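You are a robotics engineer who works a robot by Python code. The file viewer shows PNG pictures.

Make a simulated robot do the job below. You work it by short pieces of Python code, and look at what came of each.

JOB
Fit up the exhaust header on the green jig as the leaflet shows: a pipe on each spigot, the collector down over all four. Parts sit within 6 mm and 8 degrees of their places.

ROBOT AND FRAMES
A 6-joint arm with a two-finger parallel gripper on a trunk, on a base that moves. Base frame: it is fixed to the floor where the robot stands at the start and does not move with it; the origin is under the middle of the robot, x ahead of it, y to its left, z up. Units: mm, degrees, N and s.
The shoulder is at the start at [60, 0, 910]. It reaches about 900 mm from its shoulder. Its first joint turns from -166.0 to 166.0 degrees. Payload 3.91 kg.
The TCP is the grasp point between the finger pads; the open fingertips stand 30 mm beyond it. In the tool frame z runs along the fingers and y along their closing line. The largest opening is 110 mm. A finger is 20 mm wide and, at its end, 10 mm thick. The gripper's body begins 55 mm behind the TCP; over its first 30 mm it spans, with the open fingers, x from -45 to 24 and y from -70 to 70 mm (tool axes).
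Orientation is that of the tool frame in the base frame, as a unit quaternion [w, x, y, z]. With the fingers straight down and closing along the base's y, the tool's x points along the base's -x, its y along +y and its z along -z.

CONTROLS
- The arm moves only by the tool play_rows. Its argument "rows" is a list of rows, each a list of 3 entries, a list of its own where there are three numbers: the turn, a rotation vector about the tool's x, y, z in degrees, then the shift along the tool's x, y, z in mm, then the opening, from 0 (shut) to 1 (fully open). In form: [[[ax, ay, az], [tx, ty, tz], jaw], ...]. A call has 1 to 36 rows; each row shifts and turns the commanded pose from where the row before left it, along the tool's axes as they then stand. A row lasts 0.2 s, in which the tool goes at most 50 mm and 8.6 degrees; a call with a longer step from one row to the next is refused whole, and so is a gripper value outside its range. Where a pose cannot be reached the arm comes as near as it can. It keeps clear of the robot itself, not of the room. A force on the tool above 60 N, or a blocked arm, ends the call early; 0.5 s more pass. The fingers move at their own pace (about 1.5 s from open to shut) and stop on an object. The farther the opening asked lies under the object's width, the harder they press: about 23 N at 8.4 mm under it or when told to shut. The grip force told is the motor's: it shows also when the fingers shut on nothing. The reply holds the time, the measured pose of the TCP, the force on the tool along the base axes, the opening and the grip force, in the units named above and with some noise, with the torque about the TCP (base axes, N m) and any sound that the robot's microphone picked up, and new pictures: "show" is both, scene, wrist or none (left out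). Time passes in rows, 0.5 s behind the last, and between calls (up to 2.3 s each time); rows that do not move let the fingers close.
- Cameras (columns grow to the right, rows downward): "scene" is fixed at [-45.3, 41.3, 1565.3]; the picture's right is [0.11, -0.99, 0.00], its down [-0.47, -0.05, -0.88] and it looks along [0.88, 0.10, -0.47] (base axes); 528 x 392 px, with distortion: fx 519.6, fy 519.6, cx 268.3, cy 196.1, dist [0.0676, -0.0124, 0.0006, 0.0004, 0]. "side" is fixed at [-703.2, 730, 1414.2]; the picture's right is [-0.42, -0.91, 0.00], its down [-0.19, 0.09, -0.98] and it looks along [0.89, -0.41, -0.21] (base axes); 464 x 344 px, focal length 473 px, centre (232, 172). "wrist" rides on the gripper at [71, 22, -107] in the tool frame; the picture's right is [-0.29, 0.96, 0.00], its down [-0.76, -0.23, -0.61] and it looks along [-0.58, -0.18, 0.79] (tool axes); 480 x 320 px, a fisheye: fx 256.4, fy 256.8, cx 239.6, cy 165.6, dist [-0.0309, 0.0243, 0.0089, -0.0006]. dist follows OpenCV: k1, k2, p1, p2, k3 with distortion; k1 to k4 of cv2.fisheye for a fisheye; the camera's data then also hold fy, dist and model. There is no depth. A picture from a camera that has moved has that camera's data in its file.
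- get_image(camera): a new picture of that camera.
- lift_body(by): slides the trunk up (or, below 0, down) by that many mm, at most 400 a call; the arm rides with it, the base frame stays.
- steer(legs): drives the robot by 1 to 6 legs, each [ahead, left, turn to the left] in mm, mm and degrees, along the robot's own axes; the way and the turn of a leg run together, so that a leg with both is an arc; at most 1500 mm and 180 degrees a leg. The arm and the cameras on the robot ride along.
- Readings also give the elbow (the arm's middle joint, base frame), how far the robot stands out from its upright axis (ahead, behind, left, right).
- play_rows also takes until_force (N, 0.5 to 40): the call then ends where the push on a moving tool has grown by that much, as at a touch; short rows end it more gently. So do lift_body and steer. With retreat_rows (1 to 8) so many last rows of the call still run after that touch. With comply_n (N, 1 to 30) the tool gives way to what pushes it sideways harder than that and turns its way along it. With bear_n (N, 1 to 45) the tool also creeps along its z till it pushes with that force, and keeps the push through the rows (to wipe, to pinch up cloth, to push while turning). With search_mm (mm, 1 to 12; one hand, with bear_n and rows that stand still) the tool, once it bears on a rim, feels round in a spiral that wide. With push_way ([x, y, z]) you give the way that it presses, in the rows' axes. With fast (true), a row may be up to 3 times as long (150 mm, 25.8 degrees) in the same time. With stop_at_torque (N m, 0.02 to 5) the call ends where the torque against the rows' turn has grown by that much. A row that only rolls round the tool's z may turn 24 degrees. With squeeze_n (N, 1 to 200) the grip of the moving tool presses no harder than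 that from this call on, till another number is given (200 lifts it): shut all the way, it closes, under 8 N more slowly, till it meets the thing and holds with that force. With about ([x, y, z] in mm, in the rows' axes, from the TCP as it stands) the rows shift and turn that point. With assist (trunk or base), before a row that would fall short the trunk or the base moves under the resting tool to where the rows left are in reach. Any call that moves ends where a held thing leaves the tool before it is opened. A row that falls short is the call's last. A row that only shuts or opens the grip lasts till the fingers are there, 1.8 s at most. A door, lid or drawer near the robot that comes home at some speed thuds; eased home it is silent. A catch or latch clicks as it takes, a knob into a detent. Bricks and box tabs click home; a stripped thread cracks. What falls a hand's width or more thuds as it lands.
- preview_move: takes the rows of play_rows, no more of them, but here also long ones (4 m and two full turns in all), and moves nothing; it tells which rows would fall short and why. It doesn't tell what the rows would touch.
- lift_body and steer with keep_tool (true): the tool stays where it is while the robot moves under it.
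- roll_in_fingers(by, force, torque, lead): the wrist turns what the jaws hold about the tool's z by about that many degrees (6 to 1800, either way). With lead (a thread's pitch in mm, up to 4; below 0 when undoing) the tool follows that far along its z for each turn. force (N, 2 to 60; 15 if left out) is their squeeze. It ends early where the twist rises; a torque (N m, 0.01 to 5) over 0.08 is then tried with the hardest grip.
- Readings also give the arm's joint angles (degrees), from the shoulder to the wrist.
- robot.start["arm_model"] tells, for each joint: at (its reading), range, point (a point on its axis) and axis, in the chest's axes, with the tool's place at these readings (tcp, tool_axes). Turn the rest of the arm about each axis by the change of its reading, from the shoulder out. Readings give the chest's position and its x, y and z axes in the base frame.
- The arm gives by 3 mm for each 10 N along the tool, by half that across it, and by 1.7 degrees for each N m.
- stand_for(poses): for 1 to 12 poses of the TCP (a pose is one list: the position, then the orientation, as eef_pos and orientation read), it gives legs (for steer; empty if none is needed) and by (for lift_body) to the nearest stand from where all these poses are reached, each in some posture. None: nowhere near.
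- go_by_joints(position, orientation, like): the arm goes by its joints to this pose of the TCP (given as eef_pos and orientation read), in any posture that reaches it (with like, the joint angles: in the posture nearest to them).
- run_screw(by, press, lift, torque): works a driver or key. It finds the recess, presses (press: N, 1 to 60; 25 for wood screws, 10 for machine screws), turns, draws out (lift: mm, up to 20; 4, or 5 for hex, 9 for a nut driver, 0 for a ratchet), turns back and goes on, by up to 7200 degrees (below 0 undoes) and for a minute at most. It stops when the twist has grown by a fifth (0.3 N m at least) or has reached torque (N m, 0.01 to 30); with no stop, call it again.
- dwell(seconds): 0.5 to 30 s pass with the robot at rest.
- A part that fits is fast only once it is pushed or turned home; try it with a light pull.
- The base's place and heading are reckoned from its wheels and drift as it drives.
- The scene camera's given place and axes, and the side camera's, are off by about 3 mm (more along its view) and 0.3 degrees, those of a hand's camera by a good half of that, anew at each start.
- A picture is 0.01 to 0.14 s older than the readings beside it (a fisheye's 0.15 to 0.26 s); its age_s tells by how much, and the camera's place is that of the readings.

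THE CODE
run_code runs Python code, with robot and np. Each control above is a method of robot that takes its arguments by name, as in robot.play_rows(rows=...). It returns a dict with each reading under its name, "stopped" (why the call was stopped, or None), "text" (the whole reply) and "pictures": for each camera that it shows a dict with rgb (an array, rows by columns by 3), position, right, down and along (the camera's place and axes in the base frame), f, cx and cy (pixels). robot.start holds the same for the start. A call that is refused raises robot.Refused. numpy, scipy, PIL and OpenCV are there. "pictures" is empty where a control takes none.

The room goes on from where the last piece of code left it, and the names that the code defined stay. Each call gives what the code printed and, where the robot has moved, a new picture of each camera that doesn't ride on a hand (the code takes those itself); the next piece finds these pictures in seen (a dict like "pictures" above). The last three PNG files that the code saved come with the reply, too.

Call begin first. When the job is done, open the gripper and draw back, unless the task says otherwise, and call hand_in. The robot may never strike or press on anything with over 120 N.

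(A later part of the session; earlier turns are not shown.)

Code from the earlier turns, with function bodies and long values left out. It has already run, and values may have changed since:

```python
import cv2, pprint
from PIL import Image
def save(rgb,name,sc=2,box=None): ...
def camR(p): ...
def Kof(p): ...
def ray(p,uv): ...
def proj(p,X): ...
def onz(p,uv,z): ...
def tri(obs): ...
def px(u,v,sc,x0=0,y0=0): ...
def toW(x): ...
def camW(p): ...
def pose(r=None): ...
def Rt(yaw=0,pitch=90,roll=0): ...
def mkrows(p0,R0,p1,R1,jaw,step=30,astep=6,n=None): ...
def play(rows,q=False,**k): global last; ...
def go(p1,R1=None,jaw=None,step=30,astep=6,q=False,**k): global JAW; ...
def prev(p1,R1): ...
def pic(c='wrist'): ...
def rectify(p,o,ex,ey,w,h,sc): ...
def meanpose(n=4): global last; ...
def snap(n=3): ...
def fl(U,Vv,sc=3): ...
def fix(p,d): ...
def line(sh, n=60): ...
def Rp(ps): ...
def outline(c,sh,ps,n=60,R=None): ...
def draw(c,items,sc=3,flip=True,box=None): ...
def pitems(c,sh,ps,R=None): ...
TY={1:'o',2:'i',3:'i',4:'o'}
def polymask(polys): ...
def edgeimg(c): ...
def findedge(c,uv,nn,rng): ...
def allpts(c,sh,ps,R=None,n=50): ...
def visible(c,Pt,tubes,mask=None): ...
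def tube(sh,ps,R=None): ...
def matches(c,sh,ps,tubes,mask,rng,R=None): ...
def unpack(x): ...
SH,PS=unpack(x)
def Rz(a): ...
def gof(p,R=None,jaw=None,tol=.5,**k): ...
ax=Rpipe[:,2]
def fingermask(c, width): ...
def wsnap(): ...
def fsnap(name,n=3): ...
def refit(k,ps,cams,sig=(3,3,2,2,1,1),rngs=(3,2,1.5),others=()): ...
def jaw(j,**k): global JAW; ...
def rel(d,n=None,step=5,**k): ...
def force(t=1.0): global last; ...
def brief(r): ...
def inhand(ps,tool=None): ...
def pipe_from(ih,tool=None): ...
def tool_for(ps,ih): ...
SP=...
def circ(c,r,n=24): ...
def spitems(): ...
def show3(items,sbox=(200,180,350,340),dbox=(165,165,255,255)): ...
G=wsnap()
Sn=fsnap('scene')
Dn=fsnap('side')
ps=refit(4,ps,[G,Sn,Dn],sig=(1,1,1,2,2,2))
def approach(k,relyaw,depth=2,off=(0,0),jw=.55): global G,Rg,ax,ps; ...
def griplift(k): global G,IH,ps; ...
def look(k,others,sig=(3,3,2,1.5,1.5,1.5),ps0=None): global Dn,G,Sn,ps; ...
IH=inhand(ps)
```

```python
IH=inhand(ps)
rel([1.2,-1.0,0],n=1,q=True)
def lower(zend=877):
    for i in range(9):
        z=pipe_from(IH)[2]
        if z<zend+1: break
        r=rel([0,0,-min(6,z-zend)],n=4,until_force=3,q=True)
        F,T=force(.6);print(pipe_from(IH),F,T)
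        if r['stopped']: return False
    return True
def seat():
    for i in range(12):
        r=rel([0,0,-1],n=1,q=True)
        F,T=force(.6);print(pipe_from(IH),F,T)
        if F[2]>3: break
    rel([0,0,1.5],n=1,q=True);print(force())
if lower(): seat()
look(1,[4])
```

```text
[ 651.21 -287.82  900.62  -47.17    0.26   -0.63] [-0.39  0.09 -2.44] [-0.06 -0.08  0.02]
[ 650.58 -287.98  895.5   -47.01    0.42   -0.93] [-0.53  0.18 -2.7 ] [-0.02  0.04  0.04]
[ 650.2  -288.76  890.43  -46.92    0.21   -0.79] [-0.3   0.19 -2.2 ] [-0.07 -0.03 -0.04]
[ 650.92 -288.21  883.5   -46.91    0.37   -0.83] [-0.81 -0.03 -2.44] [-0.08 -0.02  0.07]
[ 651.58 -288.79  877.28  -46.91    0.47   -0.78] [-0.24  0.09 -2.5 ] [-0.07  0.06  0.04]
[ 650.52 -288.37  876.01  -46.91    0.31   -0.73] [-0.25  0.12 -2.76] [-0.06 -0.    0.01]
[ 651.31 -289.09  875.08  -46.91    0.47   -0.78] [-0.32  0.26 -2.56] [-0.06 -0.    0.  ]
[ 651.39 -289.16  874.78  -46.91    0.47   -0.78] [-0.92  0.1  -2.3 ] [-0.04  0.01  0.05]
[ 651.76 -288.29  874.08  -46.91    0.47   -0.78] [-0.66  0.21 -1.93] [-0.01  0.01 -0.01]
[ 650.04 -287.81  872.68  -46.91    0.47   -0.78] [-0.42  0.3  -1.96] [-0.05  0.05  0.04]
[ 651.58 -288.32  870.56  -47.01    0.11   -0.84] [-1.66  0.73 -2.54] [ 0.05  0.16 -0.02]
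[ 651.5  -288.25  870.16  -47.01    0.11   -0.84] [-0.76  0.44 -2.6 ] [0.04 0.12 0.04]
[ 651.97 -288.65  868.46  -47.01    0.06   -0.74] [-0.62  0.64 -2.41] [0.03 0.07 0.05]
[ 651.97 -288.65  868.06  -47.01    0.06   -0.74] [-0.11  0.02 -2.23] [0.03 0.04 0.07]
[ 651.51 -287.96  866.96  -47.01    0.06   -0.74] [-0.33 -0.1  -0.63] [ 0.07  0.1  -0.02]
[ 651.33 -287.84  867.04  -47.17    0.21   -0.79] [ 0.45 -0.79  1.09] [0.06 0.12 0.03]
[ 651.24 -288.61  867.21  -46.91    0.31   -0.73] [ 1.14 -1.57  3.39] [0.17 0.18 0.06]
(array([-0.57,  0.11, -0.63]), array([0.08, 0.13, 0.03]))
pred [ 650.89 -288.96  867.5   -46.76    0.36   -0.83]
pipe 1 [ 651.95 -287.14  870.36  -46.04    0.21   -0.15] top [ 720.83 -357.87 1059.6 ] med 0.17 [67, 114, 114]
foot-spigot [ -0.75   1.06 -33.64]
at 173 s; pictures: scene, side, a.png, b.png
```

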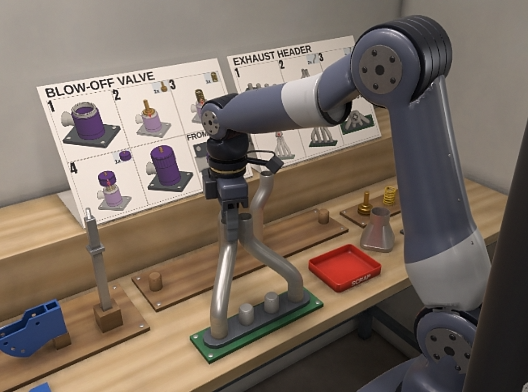

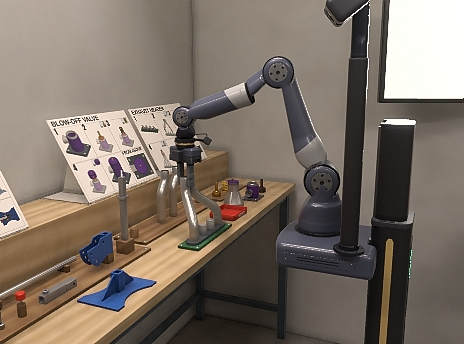

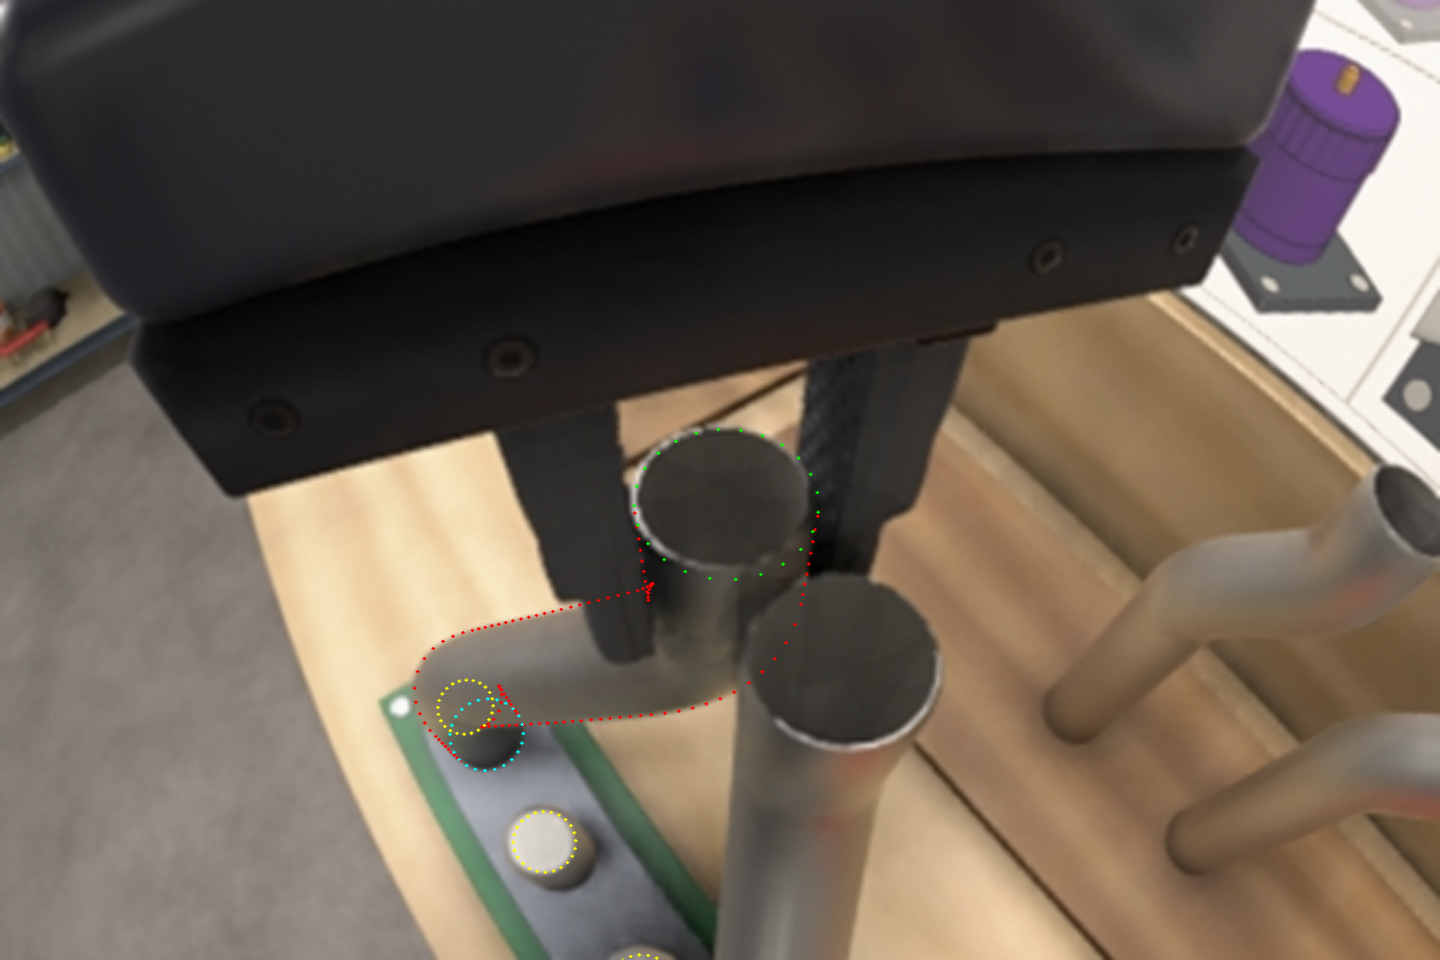

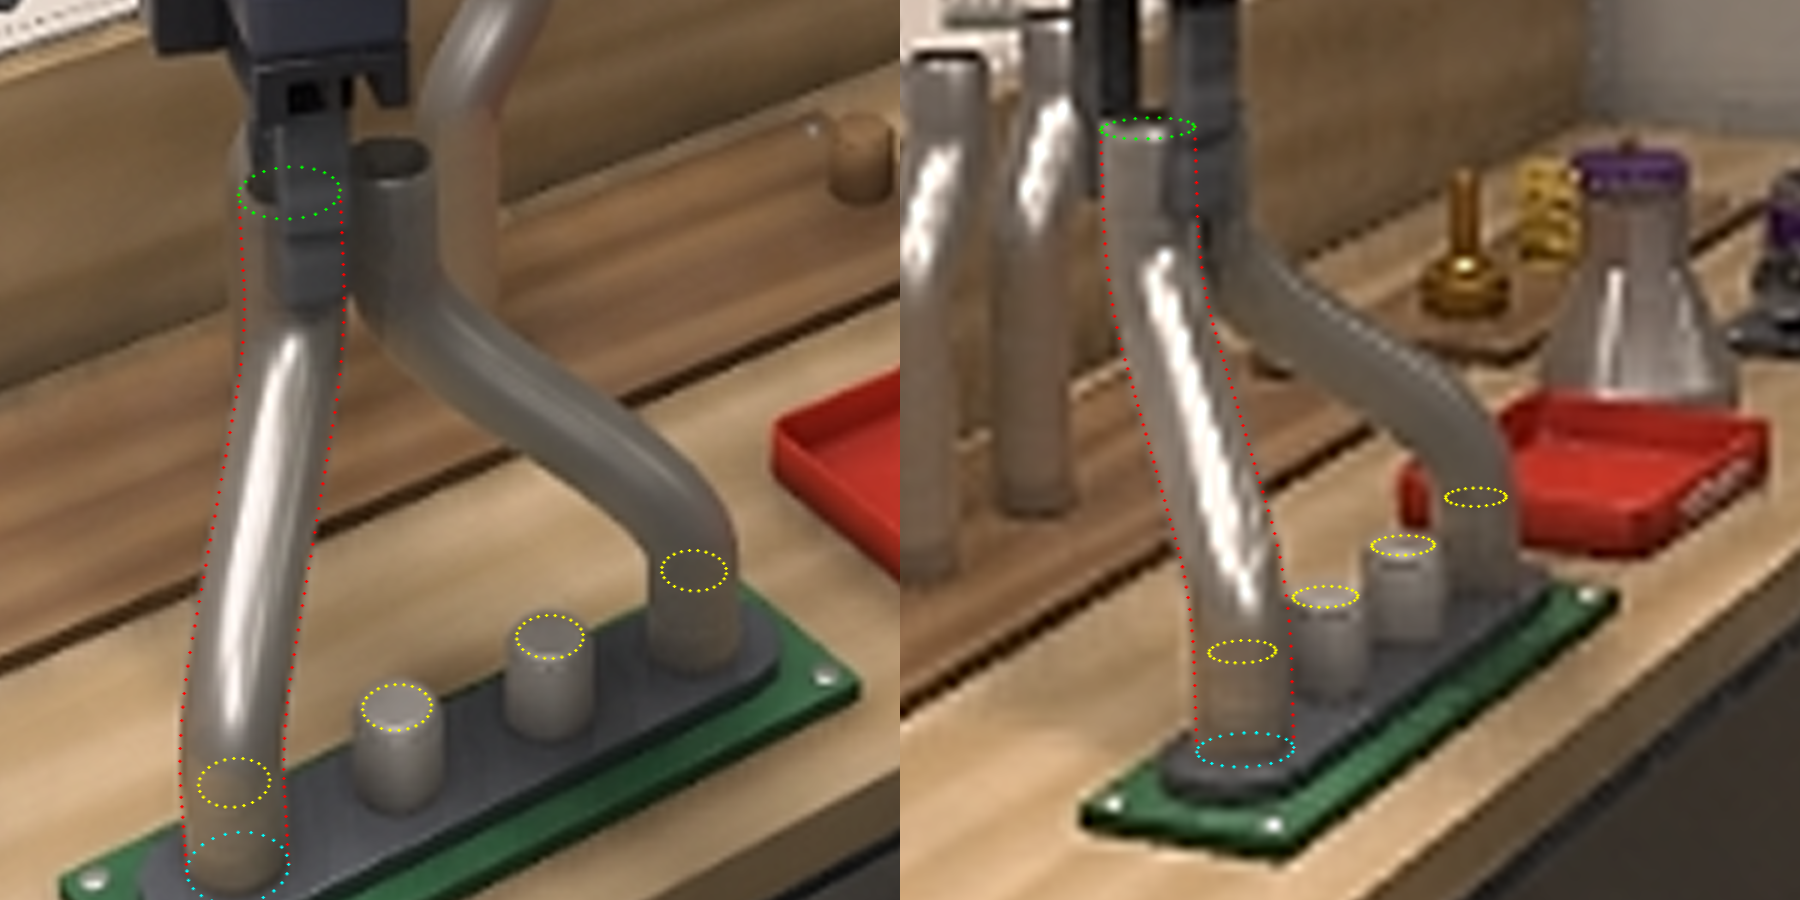

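```python
jaw(.40)
rel([0,0,50],step=8)
G=wsnap();Sn=fsnap('scene');Dn=fsnap('side')
PS[1]=refit(1,ps,[G,Sn,Dn],sig=(1,1,1,2,2,2),others=[4])
PS[4]=refit(4,PS[4],[G,Sn,Dn],sig=(1,1,1,2,2,2),others=[1])
JC=(SP[2]+SP[3])/2;JR=Rz(-0.52)
def toJ(x): return (np.array(x)-JC)@JR
def topof(k): return tube(SH[TY[k]],PS[k])[0][-1]
for k in(1,4): print(k,toJ(topof(k)))
show3(lambda c:pitems(c,SH['o'],PS[1])+pitems(c,SH['o'],PS[4])+spitems(),sbox=(180,195,330,345),dbox=(160,165,250,255))
```

```text
t 174.6 pW [ 720.16 -361.68 1058.4 ] F [-0.32  0.06 -0.14] T [-0.03 -0.02 -0.02] w 43.5 g 0.0 stop None
t 176.4 pW [ 719.87 -361.42 1109.6 ] F [-0.84 -0.19  0.6 ] T [ 0.01  0.01 -0.02] w 43.5 g 0.0 stop None
pipe 1 [ 652.11 -286.99  869.35  -45.31    1.19    0.51] top [ 722.6  -360.65 1056.88] med 0.21 [89, 123, 109]
code14:19: RuntimeWarning: invalid value encountered in sqrt
  N=np.r_[v*k+w*np.sqrt(1-k*k),v*k-w*np.sqrt(1-k*k)]
code15:30: RuntimeWarning: invalid value encountered in cast
  ii=np.clip(np.round(uv).astype(int),0,[w-1,h-1]);ok&=mask[ii[:,1],ii[:,0]]==0
pipe 4 [ 650.55 -468.78  871.98   48.15    1.39   -0.16] top [ 718.6  -392.01 1059.16] med 0.22 [43, 113, 106]
1 [ 70.56  18.34 152.88]
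4 [ 66.84 -13.06 155.16]
at 177 s; pictures: scene, side, a.png, b.png
```

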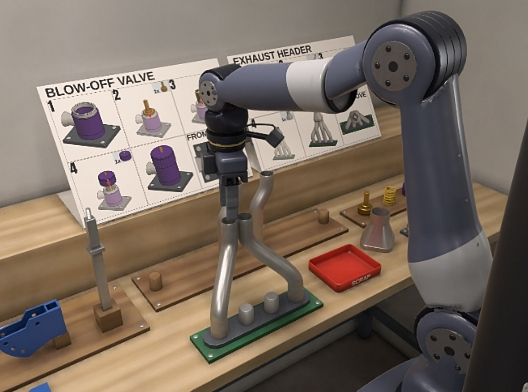

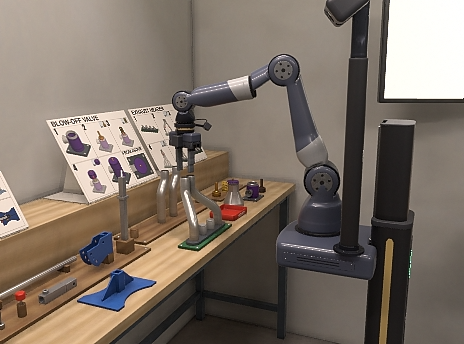

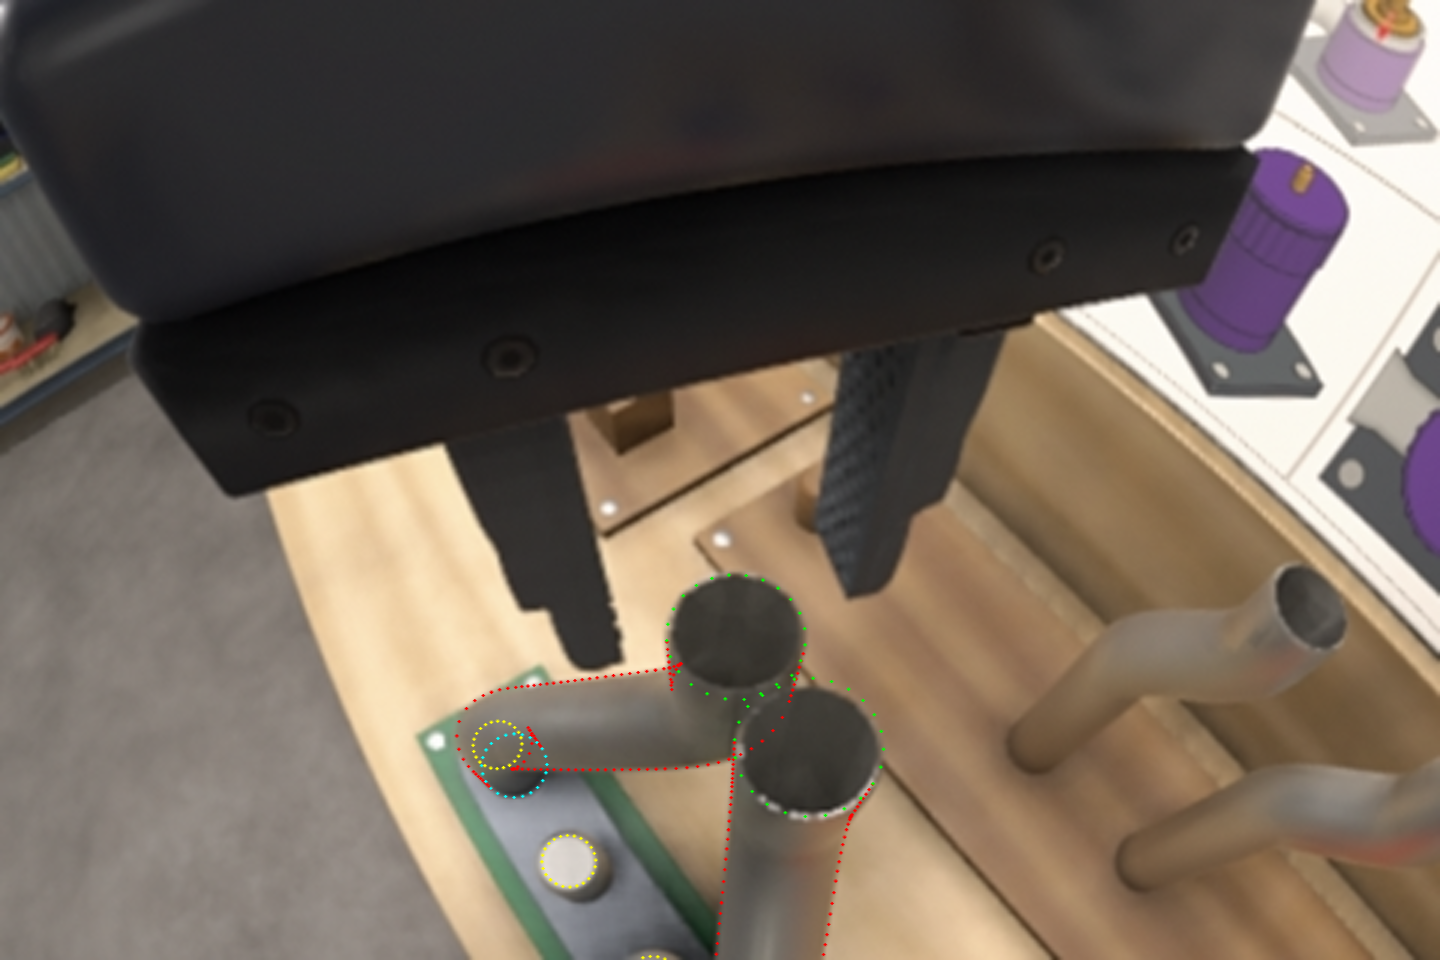

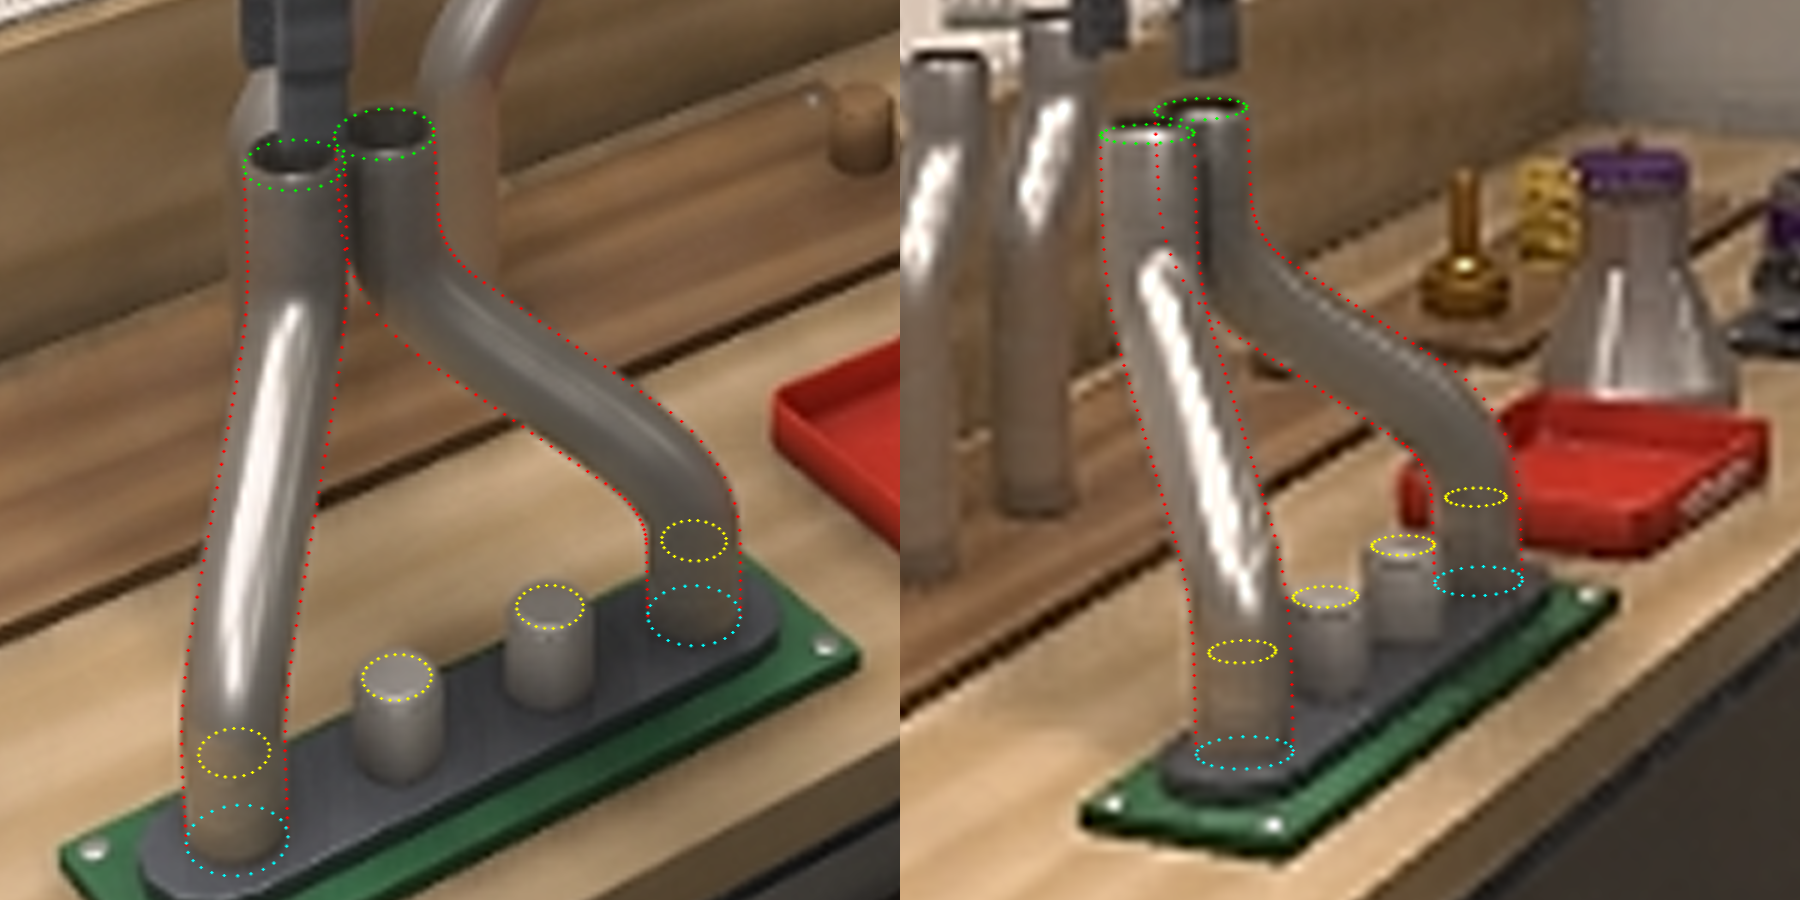

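```python
def tool_for_cam(cp,R): return np.array(cp,float)-R@np.array([71+1.0,22+1.5,-107.])
rel([0,0,20],step=15)
R=Rt(10,102)
go([720,-700,1130],R,jaw=1.0)
go(tool_for_cam([713,-776,1110],R),R,step=20)
C1=wsnap()
def topview(c,cx,cy,z,w=120,sc=7): return rectify(c,[cx+w/2,cy+w/2,z],[0,-1,0],[-1,0,0],w,w,sc)
save(C1['rgb'][::-1,::-1],'a.png',3)
R=Rt(10,90)
go(tool_for_cam([668,-776,1100],R),R,step=20)
C2=wsnap()
save(C2['rgb'][::-1,::-1],'b.png',3)
Image.fromarray(np.hstack([topview(C1,715,-776,875),topview(C2,715,-776,875)])).save('c.png')
```

```text
t 177.6 pW [ 717.62 -361.82 1129.  ] F [ 0.13  0.29 -0.1 ] T [-0.03 -0.    0.01] w 43.5 g 0.1 stop None
t 180.9 pW [ 720.41 -696.03 1128.4 ] F [0.02 0.92 0.8 ] T [ 0.   -0.03 -0.01] w 109.8 g 0.0 stop None
t 183.3 pW [ 763.04 -794.69  989.8 ] F [-1.12 -0.2   0.5 ] T [0.01 0.02 0.03] w 109.8 g 0.0 stop None
t 184.7 pW [ 743.72 -785.51  993.4 ] F [-0.07  0.07 -0.4 ] T [-0.05  0.   -0.02] w 109.8 g 0.0 stop None
at 185 s; pictures: scene, side, a.png, b.png, c.png
```

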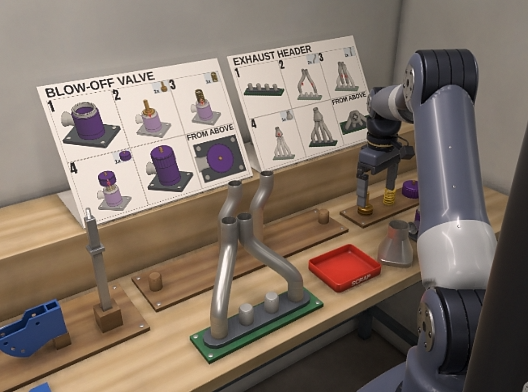

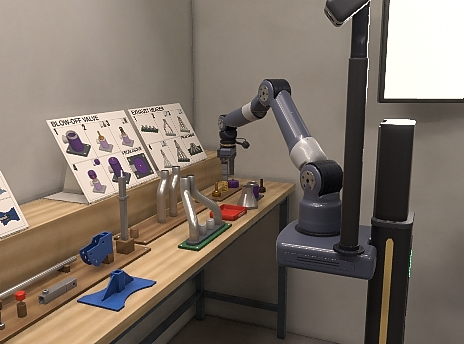

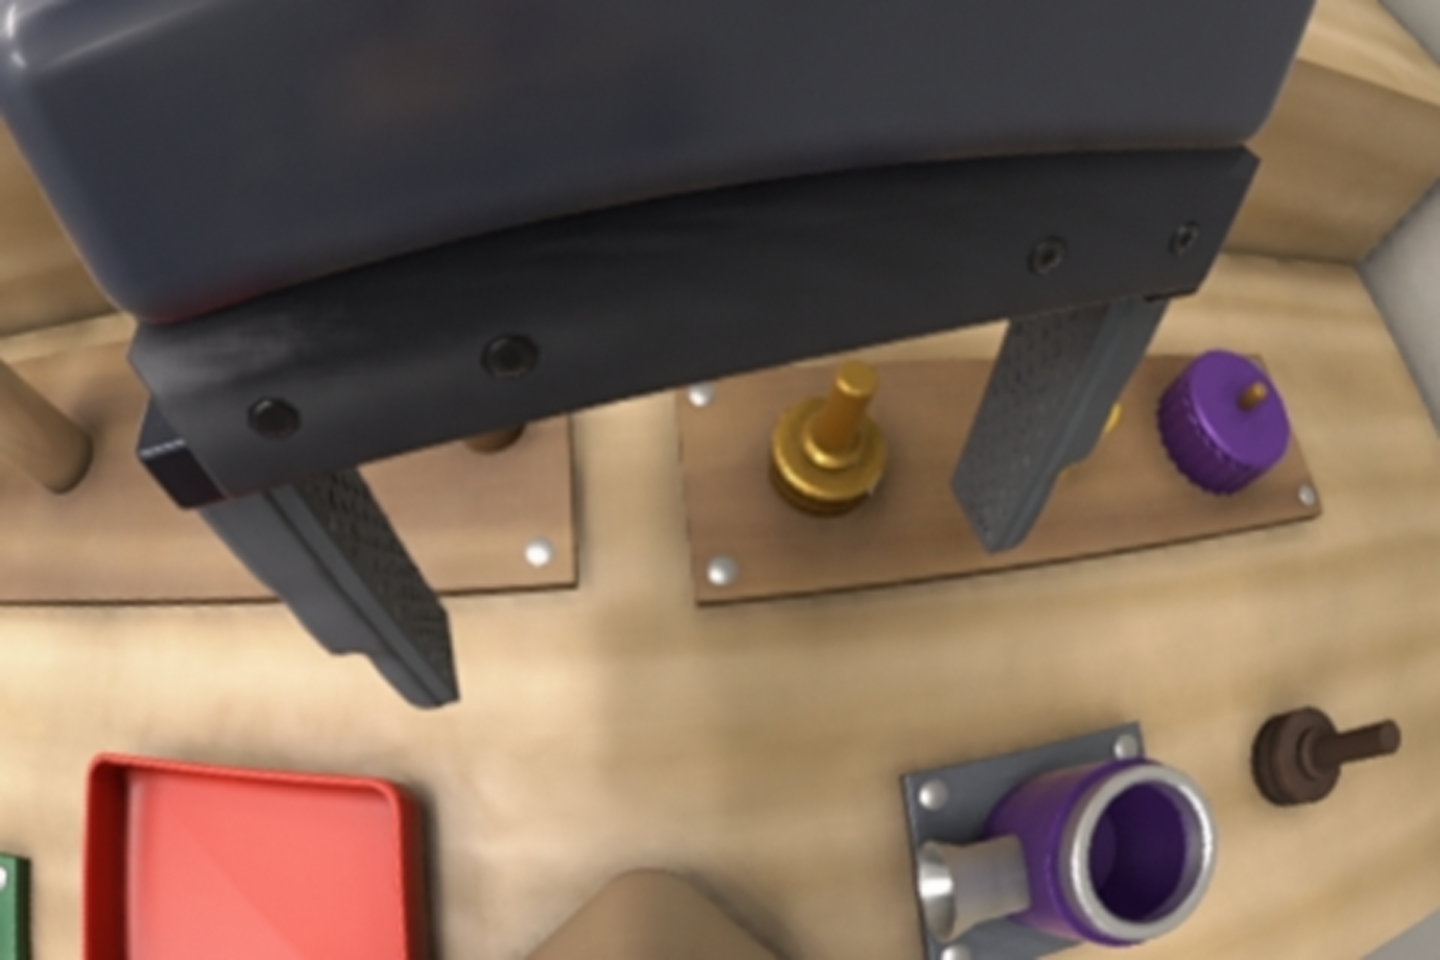

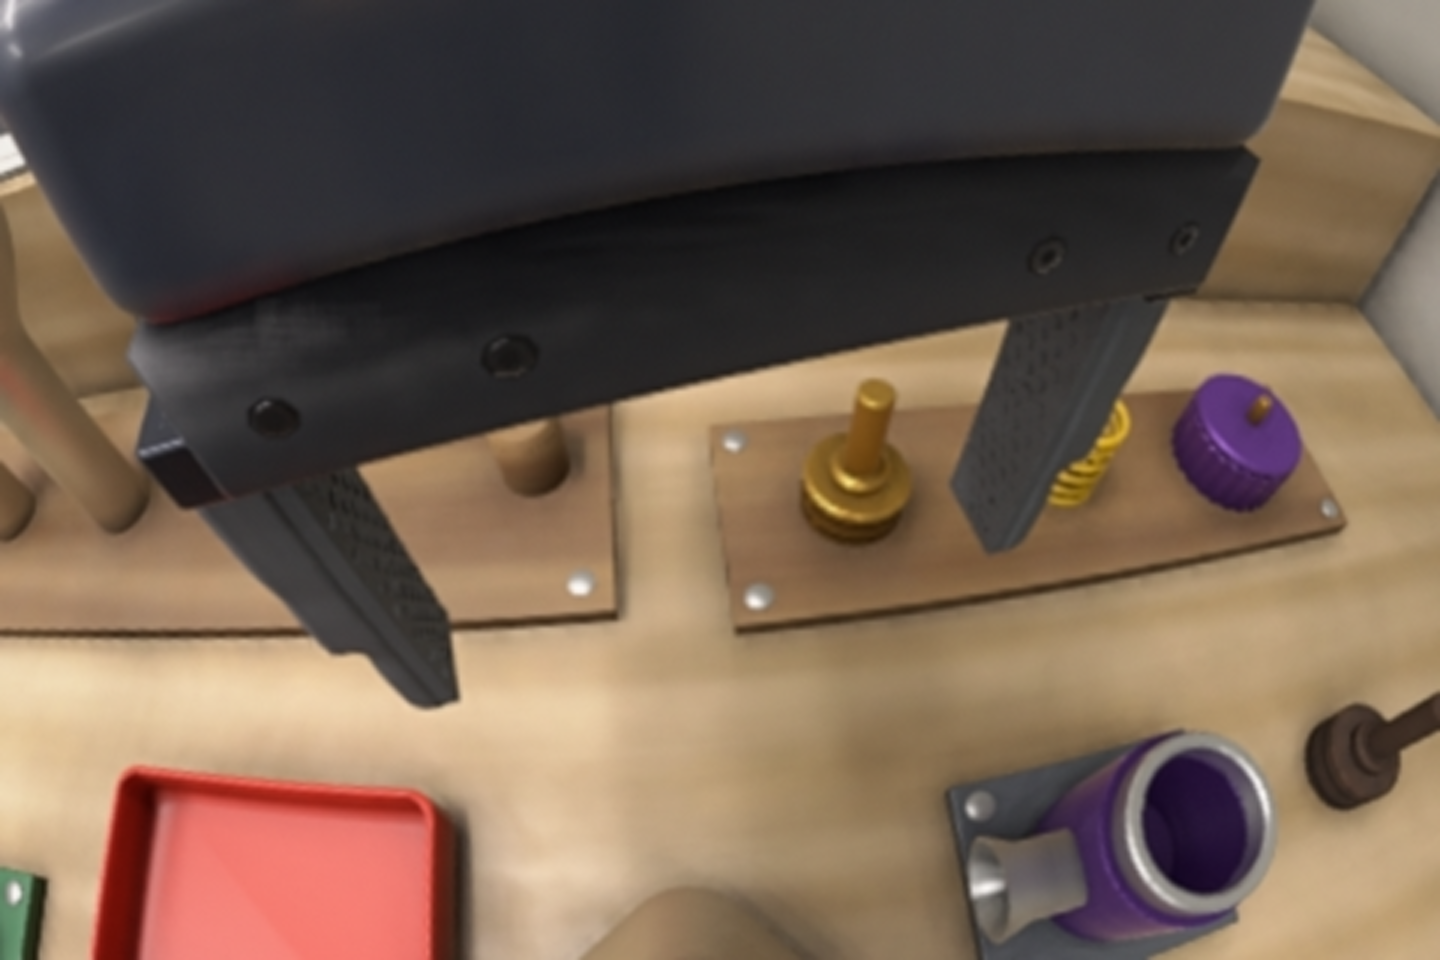

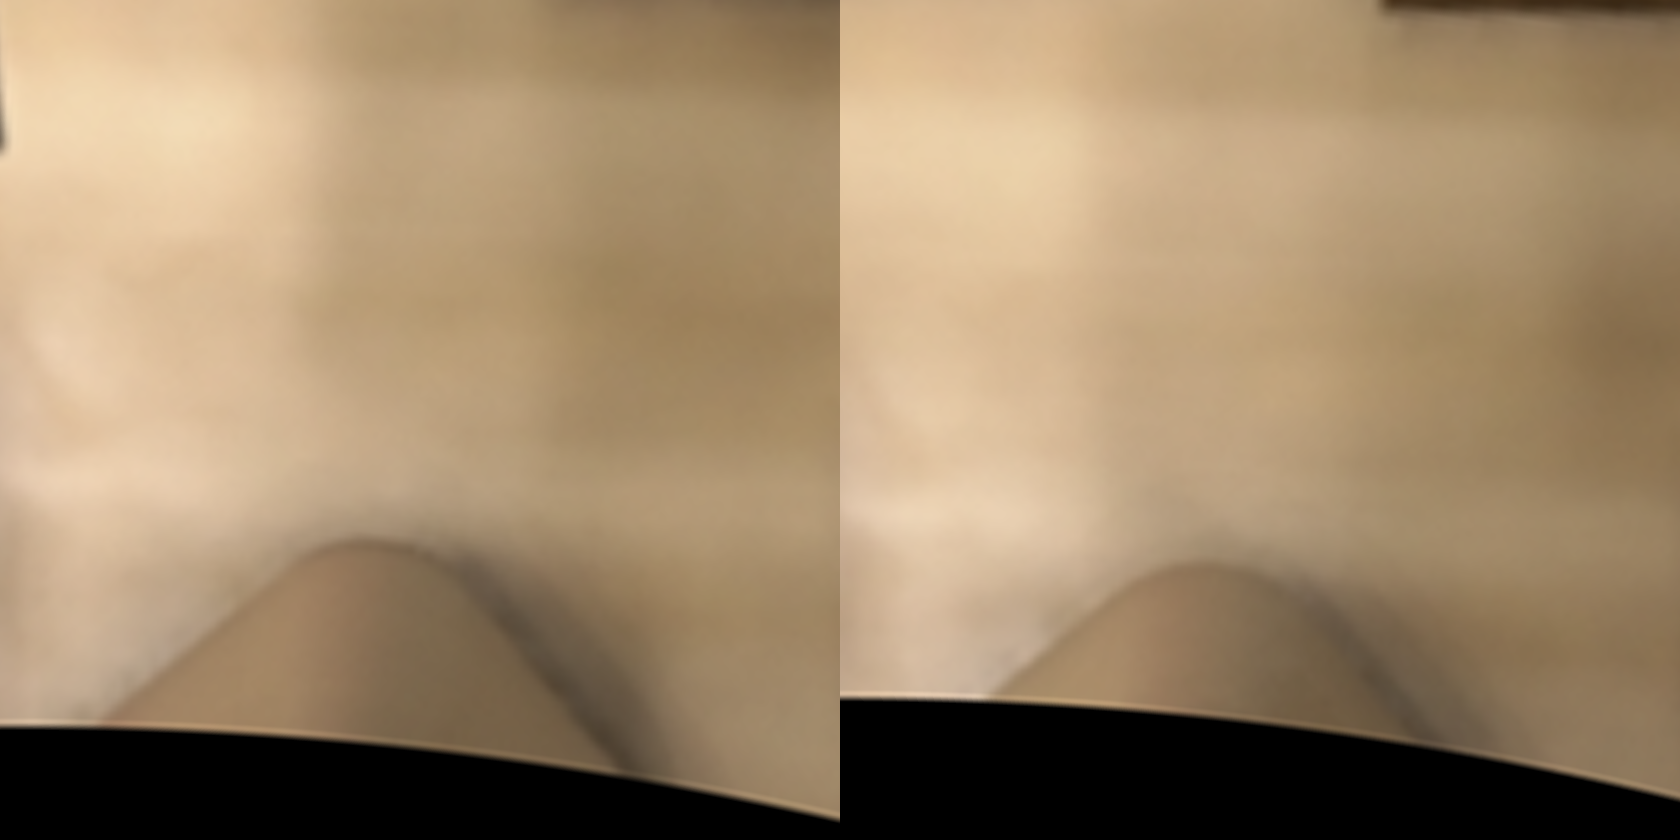

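```python
rel([0,0,70],step=15)
R=Rt(10,100)
go(tool_for_cam([640,-776,1150],R),R,step=15)
C1=wsnap();Sn=fsnap('scene');Dn=fsnap('side')
save(C1['rgb'][::-1,::-1],'a.png',3)
Image.fromarray(np.hstack([draw(Sn,[],7,False,(330,180,450,300)),draw(Dn,[],12,False,(210,160,280,230))])).save('b.png')
```

```text
t 186.6 pW [ 745.18 -786.28 1063.7 ] F [-0.48 -0.38  0.3 ] T [-0.01 -0.    0.02] w 109.8 g 0.0 stop None
t 187.8 pW [ 692.17 -788.07 1032.2 ] F [-0.4  -0.45  0.9 ] T [ 0.01  0.   -0.04] w 109.8 g 0.1 stop None
at 188 s; pictures: scene, side, a.png, b.png
```

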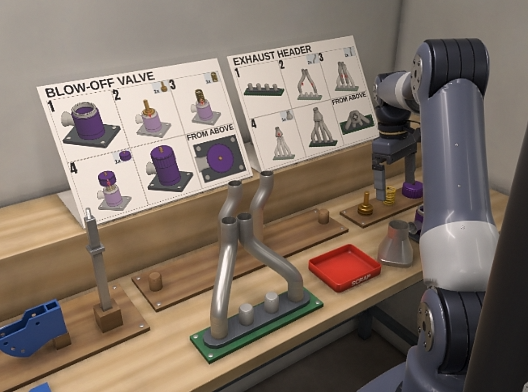

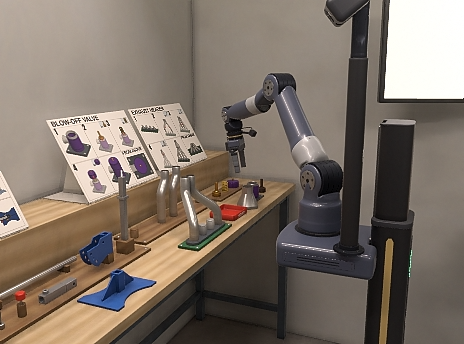

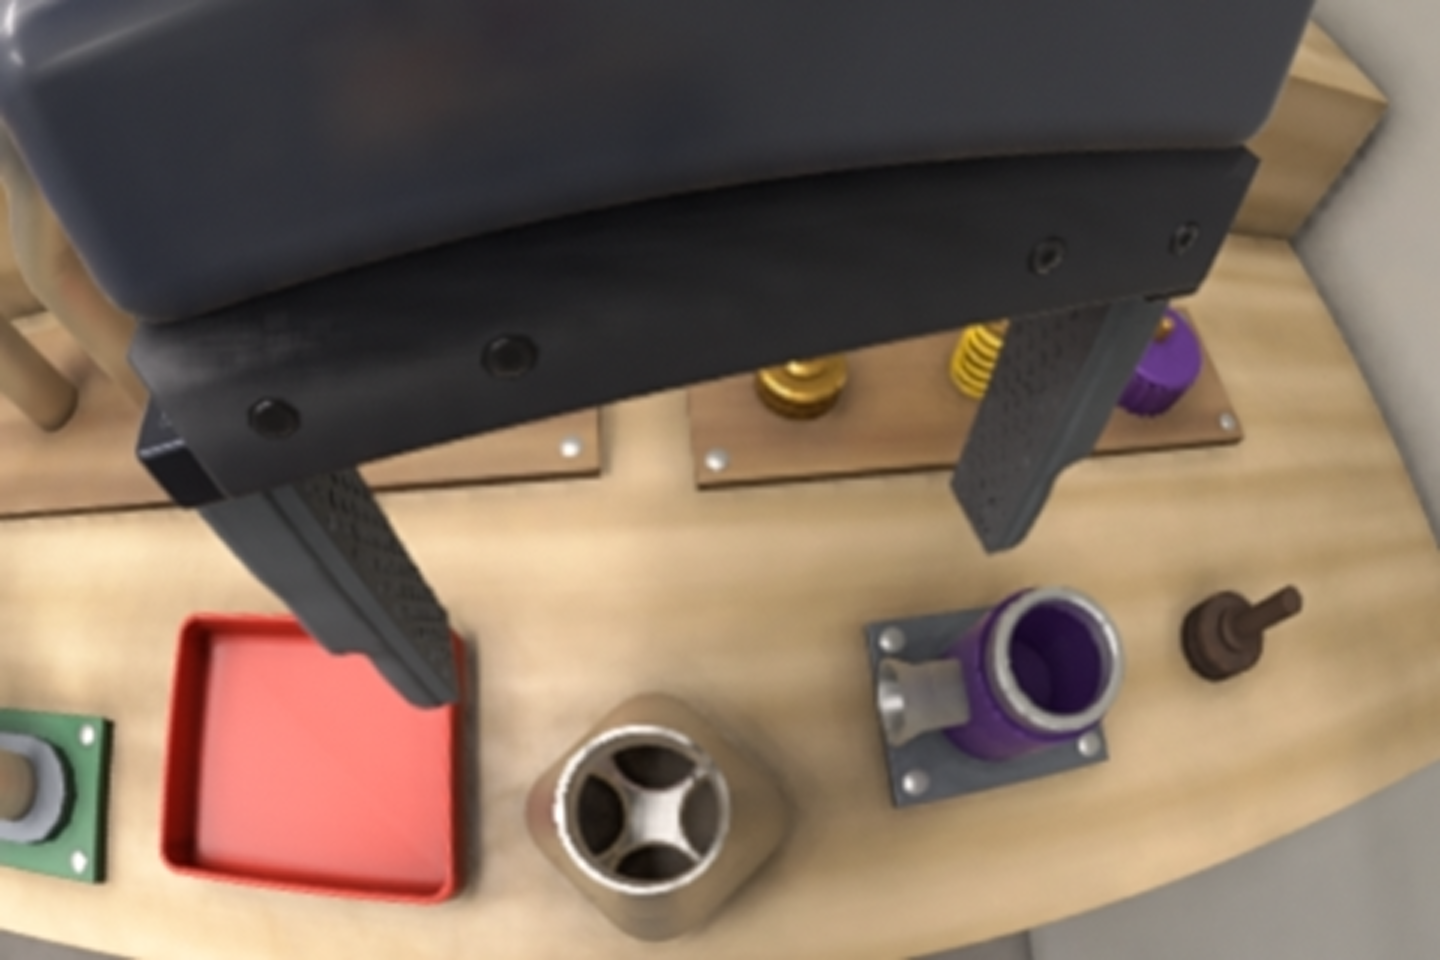

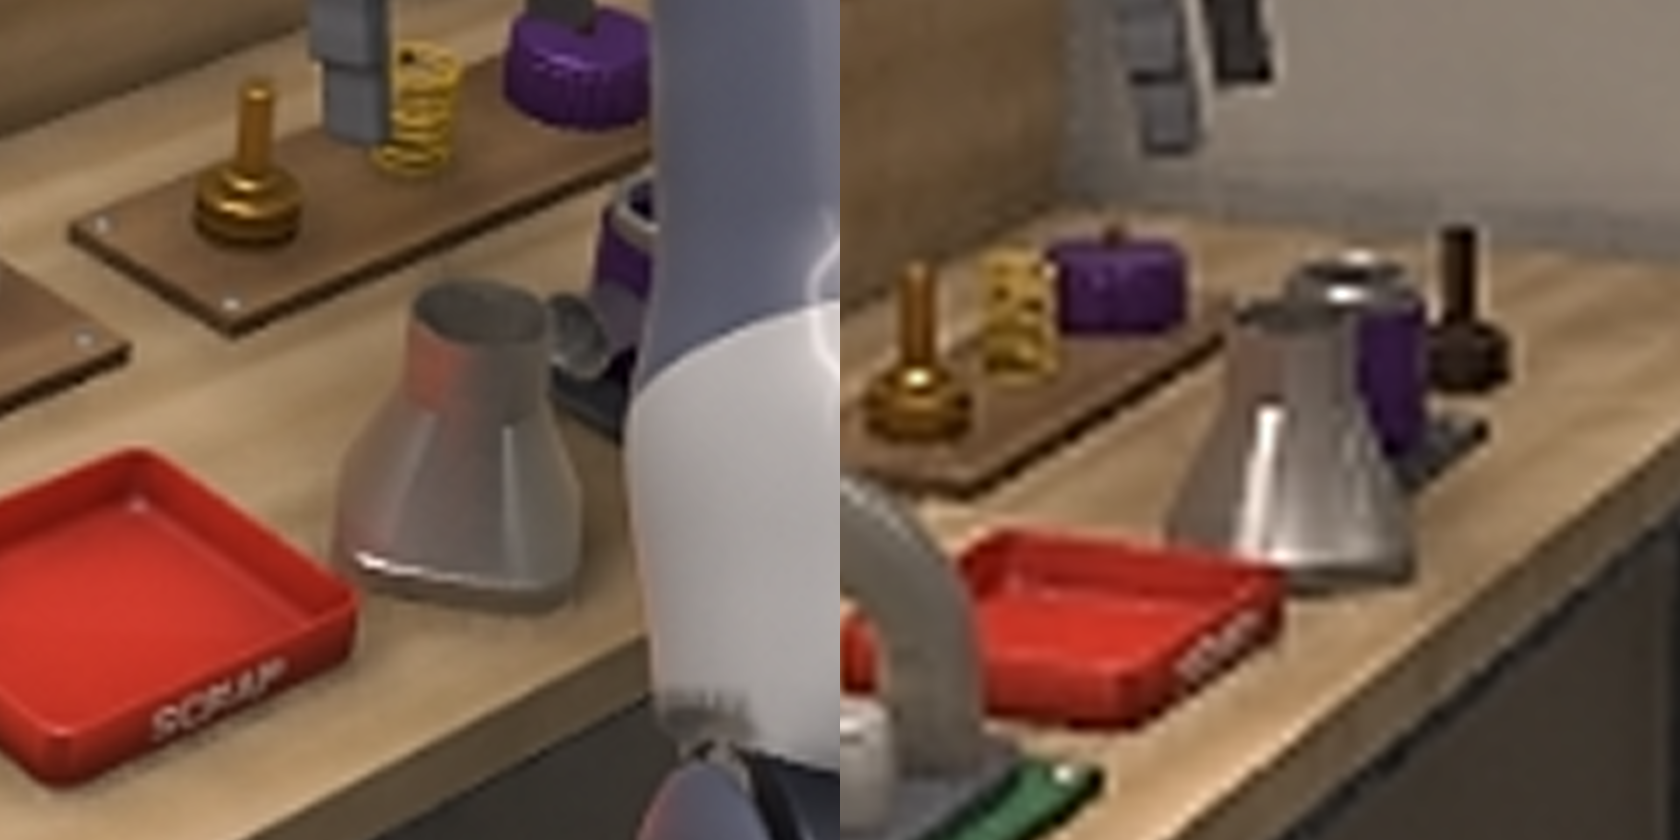

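```python
R=Rt(10,85)
go(tool_for_cam([565,-776,1120],R),R,step=15)
C2=wsnap()
Xc,e=tri([(C1,fl(642,808)),(Sn,px(479,311,7,330,180)),(Dn,px(1291-840,316,12,210,160))]);print(Xc,e)
save(C2['rgb'][::-1,::-1],'a.png',3)
def gridview(c,cx,cy,z,w=120,sc=7,g=10):
    im=topview(c,cx,cy,z,w,sc).copy()
    for i in range(0,w+1,g):
        for j in range(0,w+1,g): cv2.circle(im,(i*sc,j*sc),2 if (i,j)!=(w//2,w//2) else 4,(0,0,255),-1)
    return im
Image.fromarray(np.hstack([gridview(C1,Xc[0],Xc[1],Xc[2]),gridview(C1,Xc[0],Xc[1],868)])).save('b.png')
Image.fromarray(np.hstack([gridview(C2,Xc[0],Xc[1],Xc[2]),gridview(C2,Xc[0],Xc[1],860)])).save('c.png')
```

```text
t 189.6 pW [ 649.93 -787.45 1019.5 ] F [-0.56 -0.03  0.  ] T [ 0.01 -0.02 -0.01] w 109.8 g 0.0 stop None
[ 649.32 -765.19  941.29] [array([-0.3,  0. ]), array([0. , 0.5]), array([-0.1, -0.3])]
at 190 s; pictures: scene, side, a.png, b.png, c.png
```

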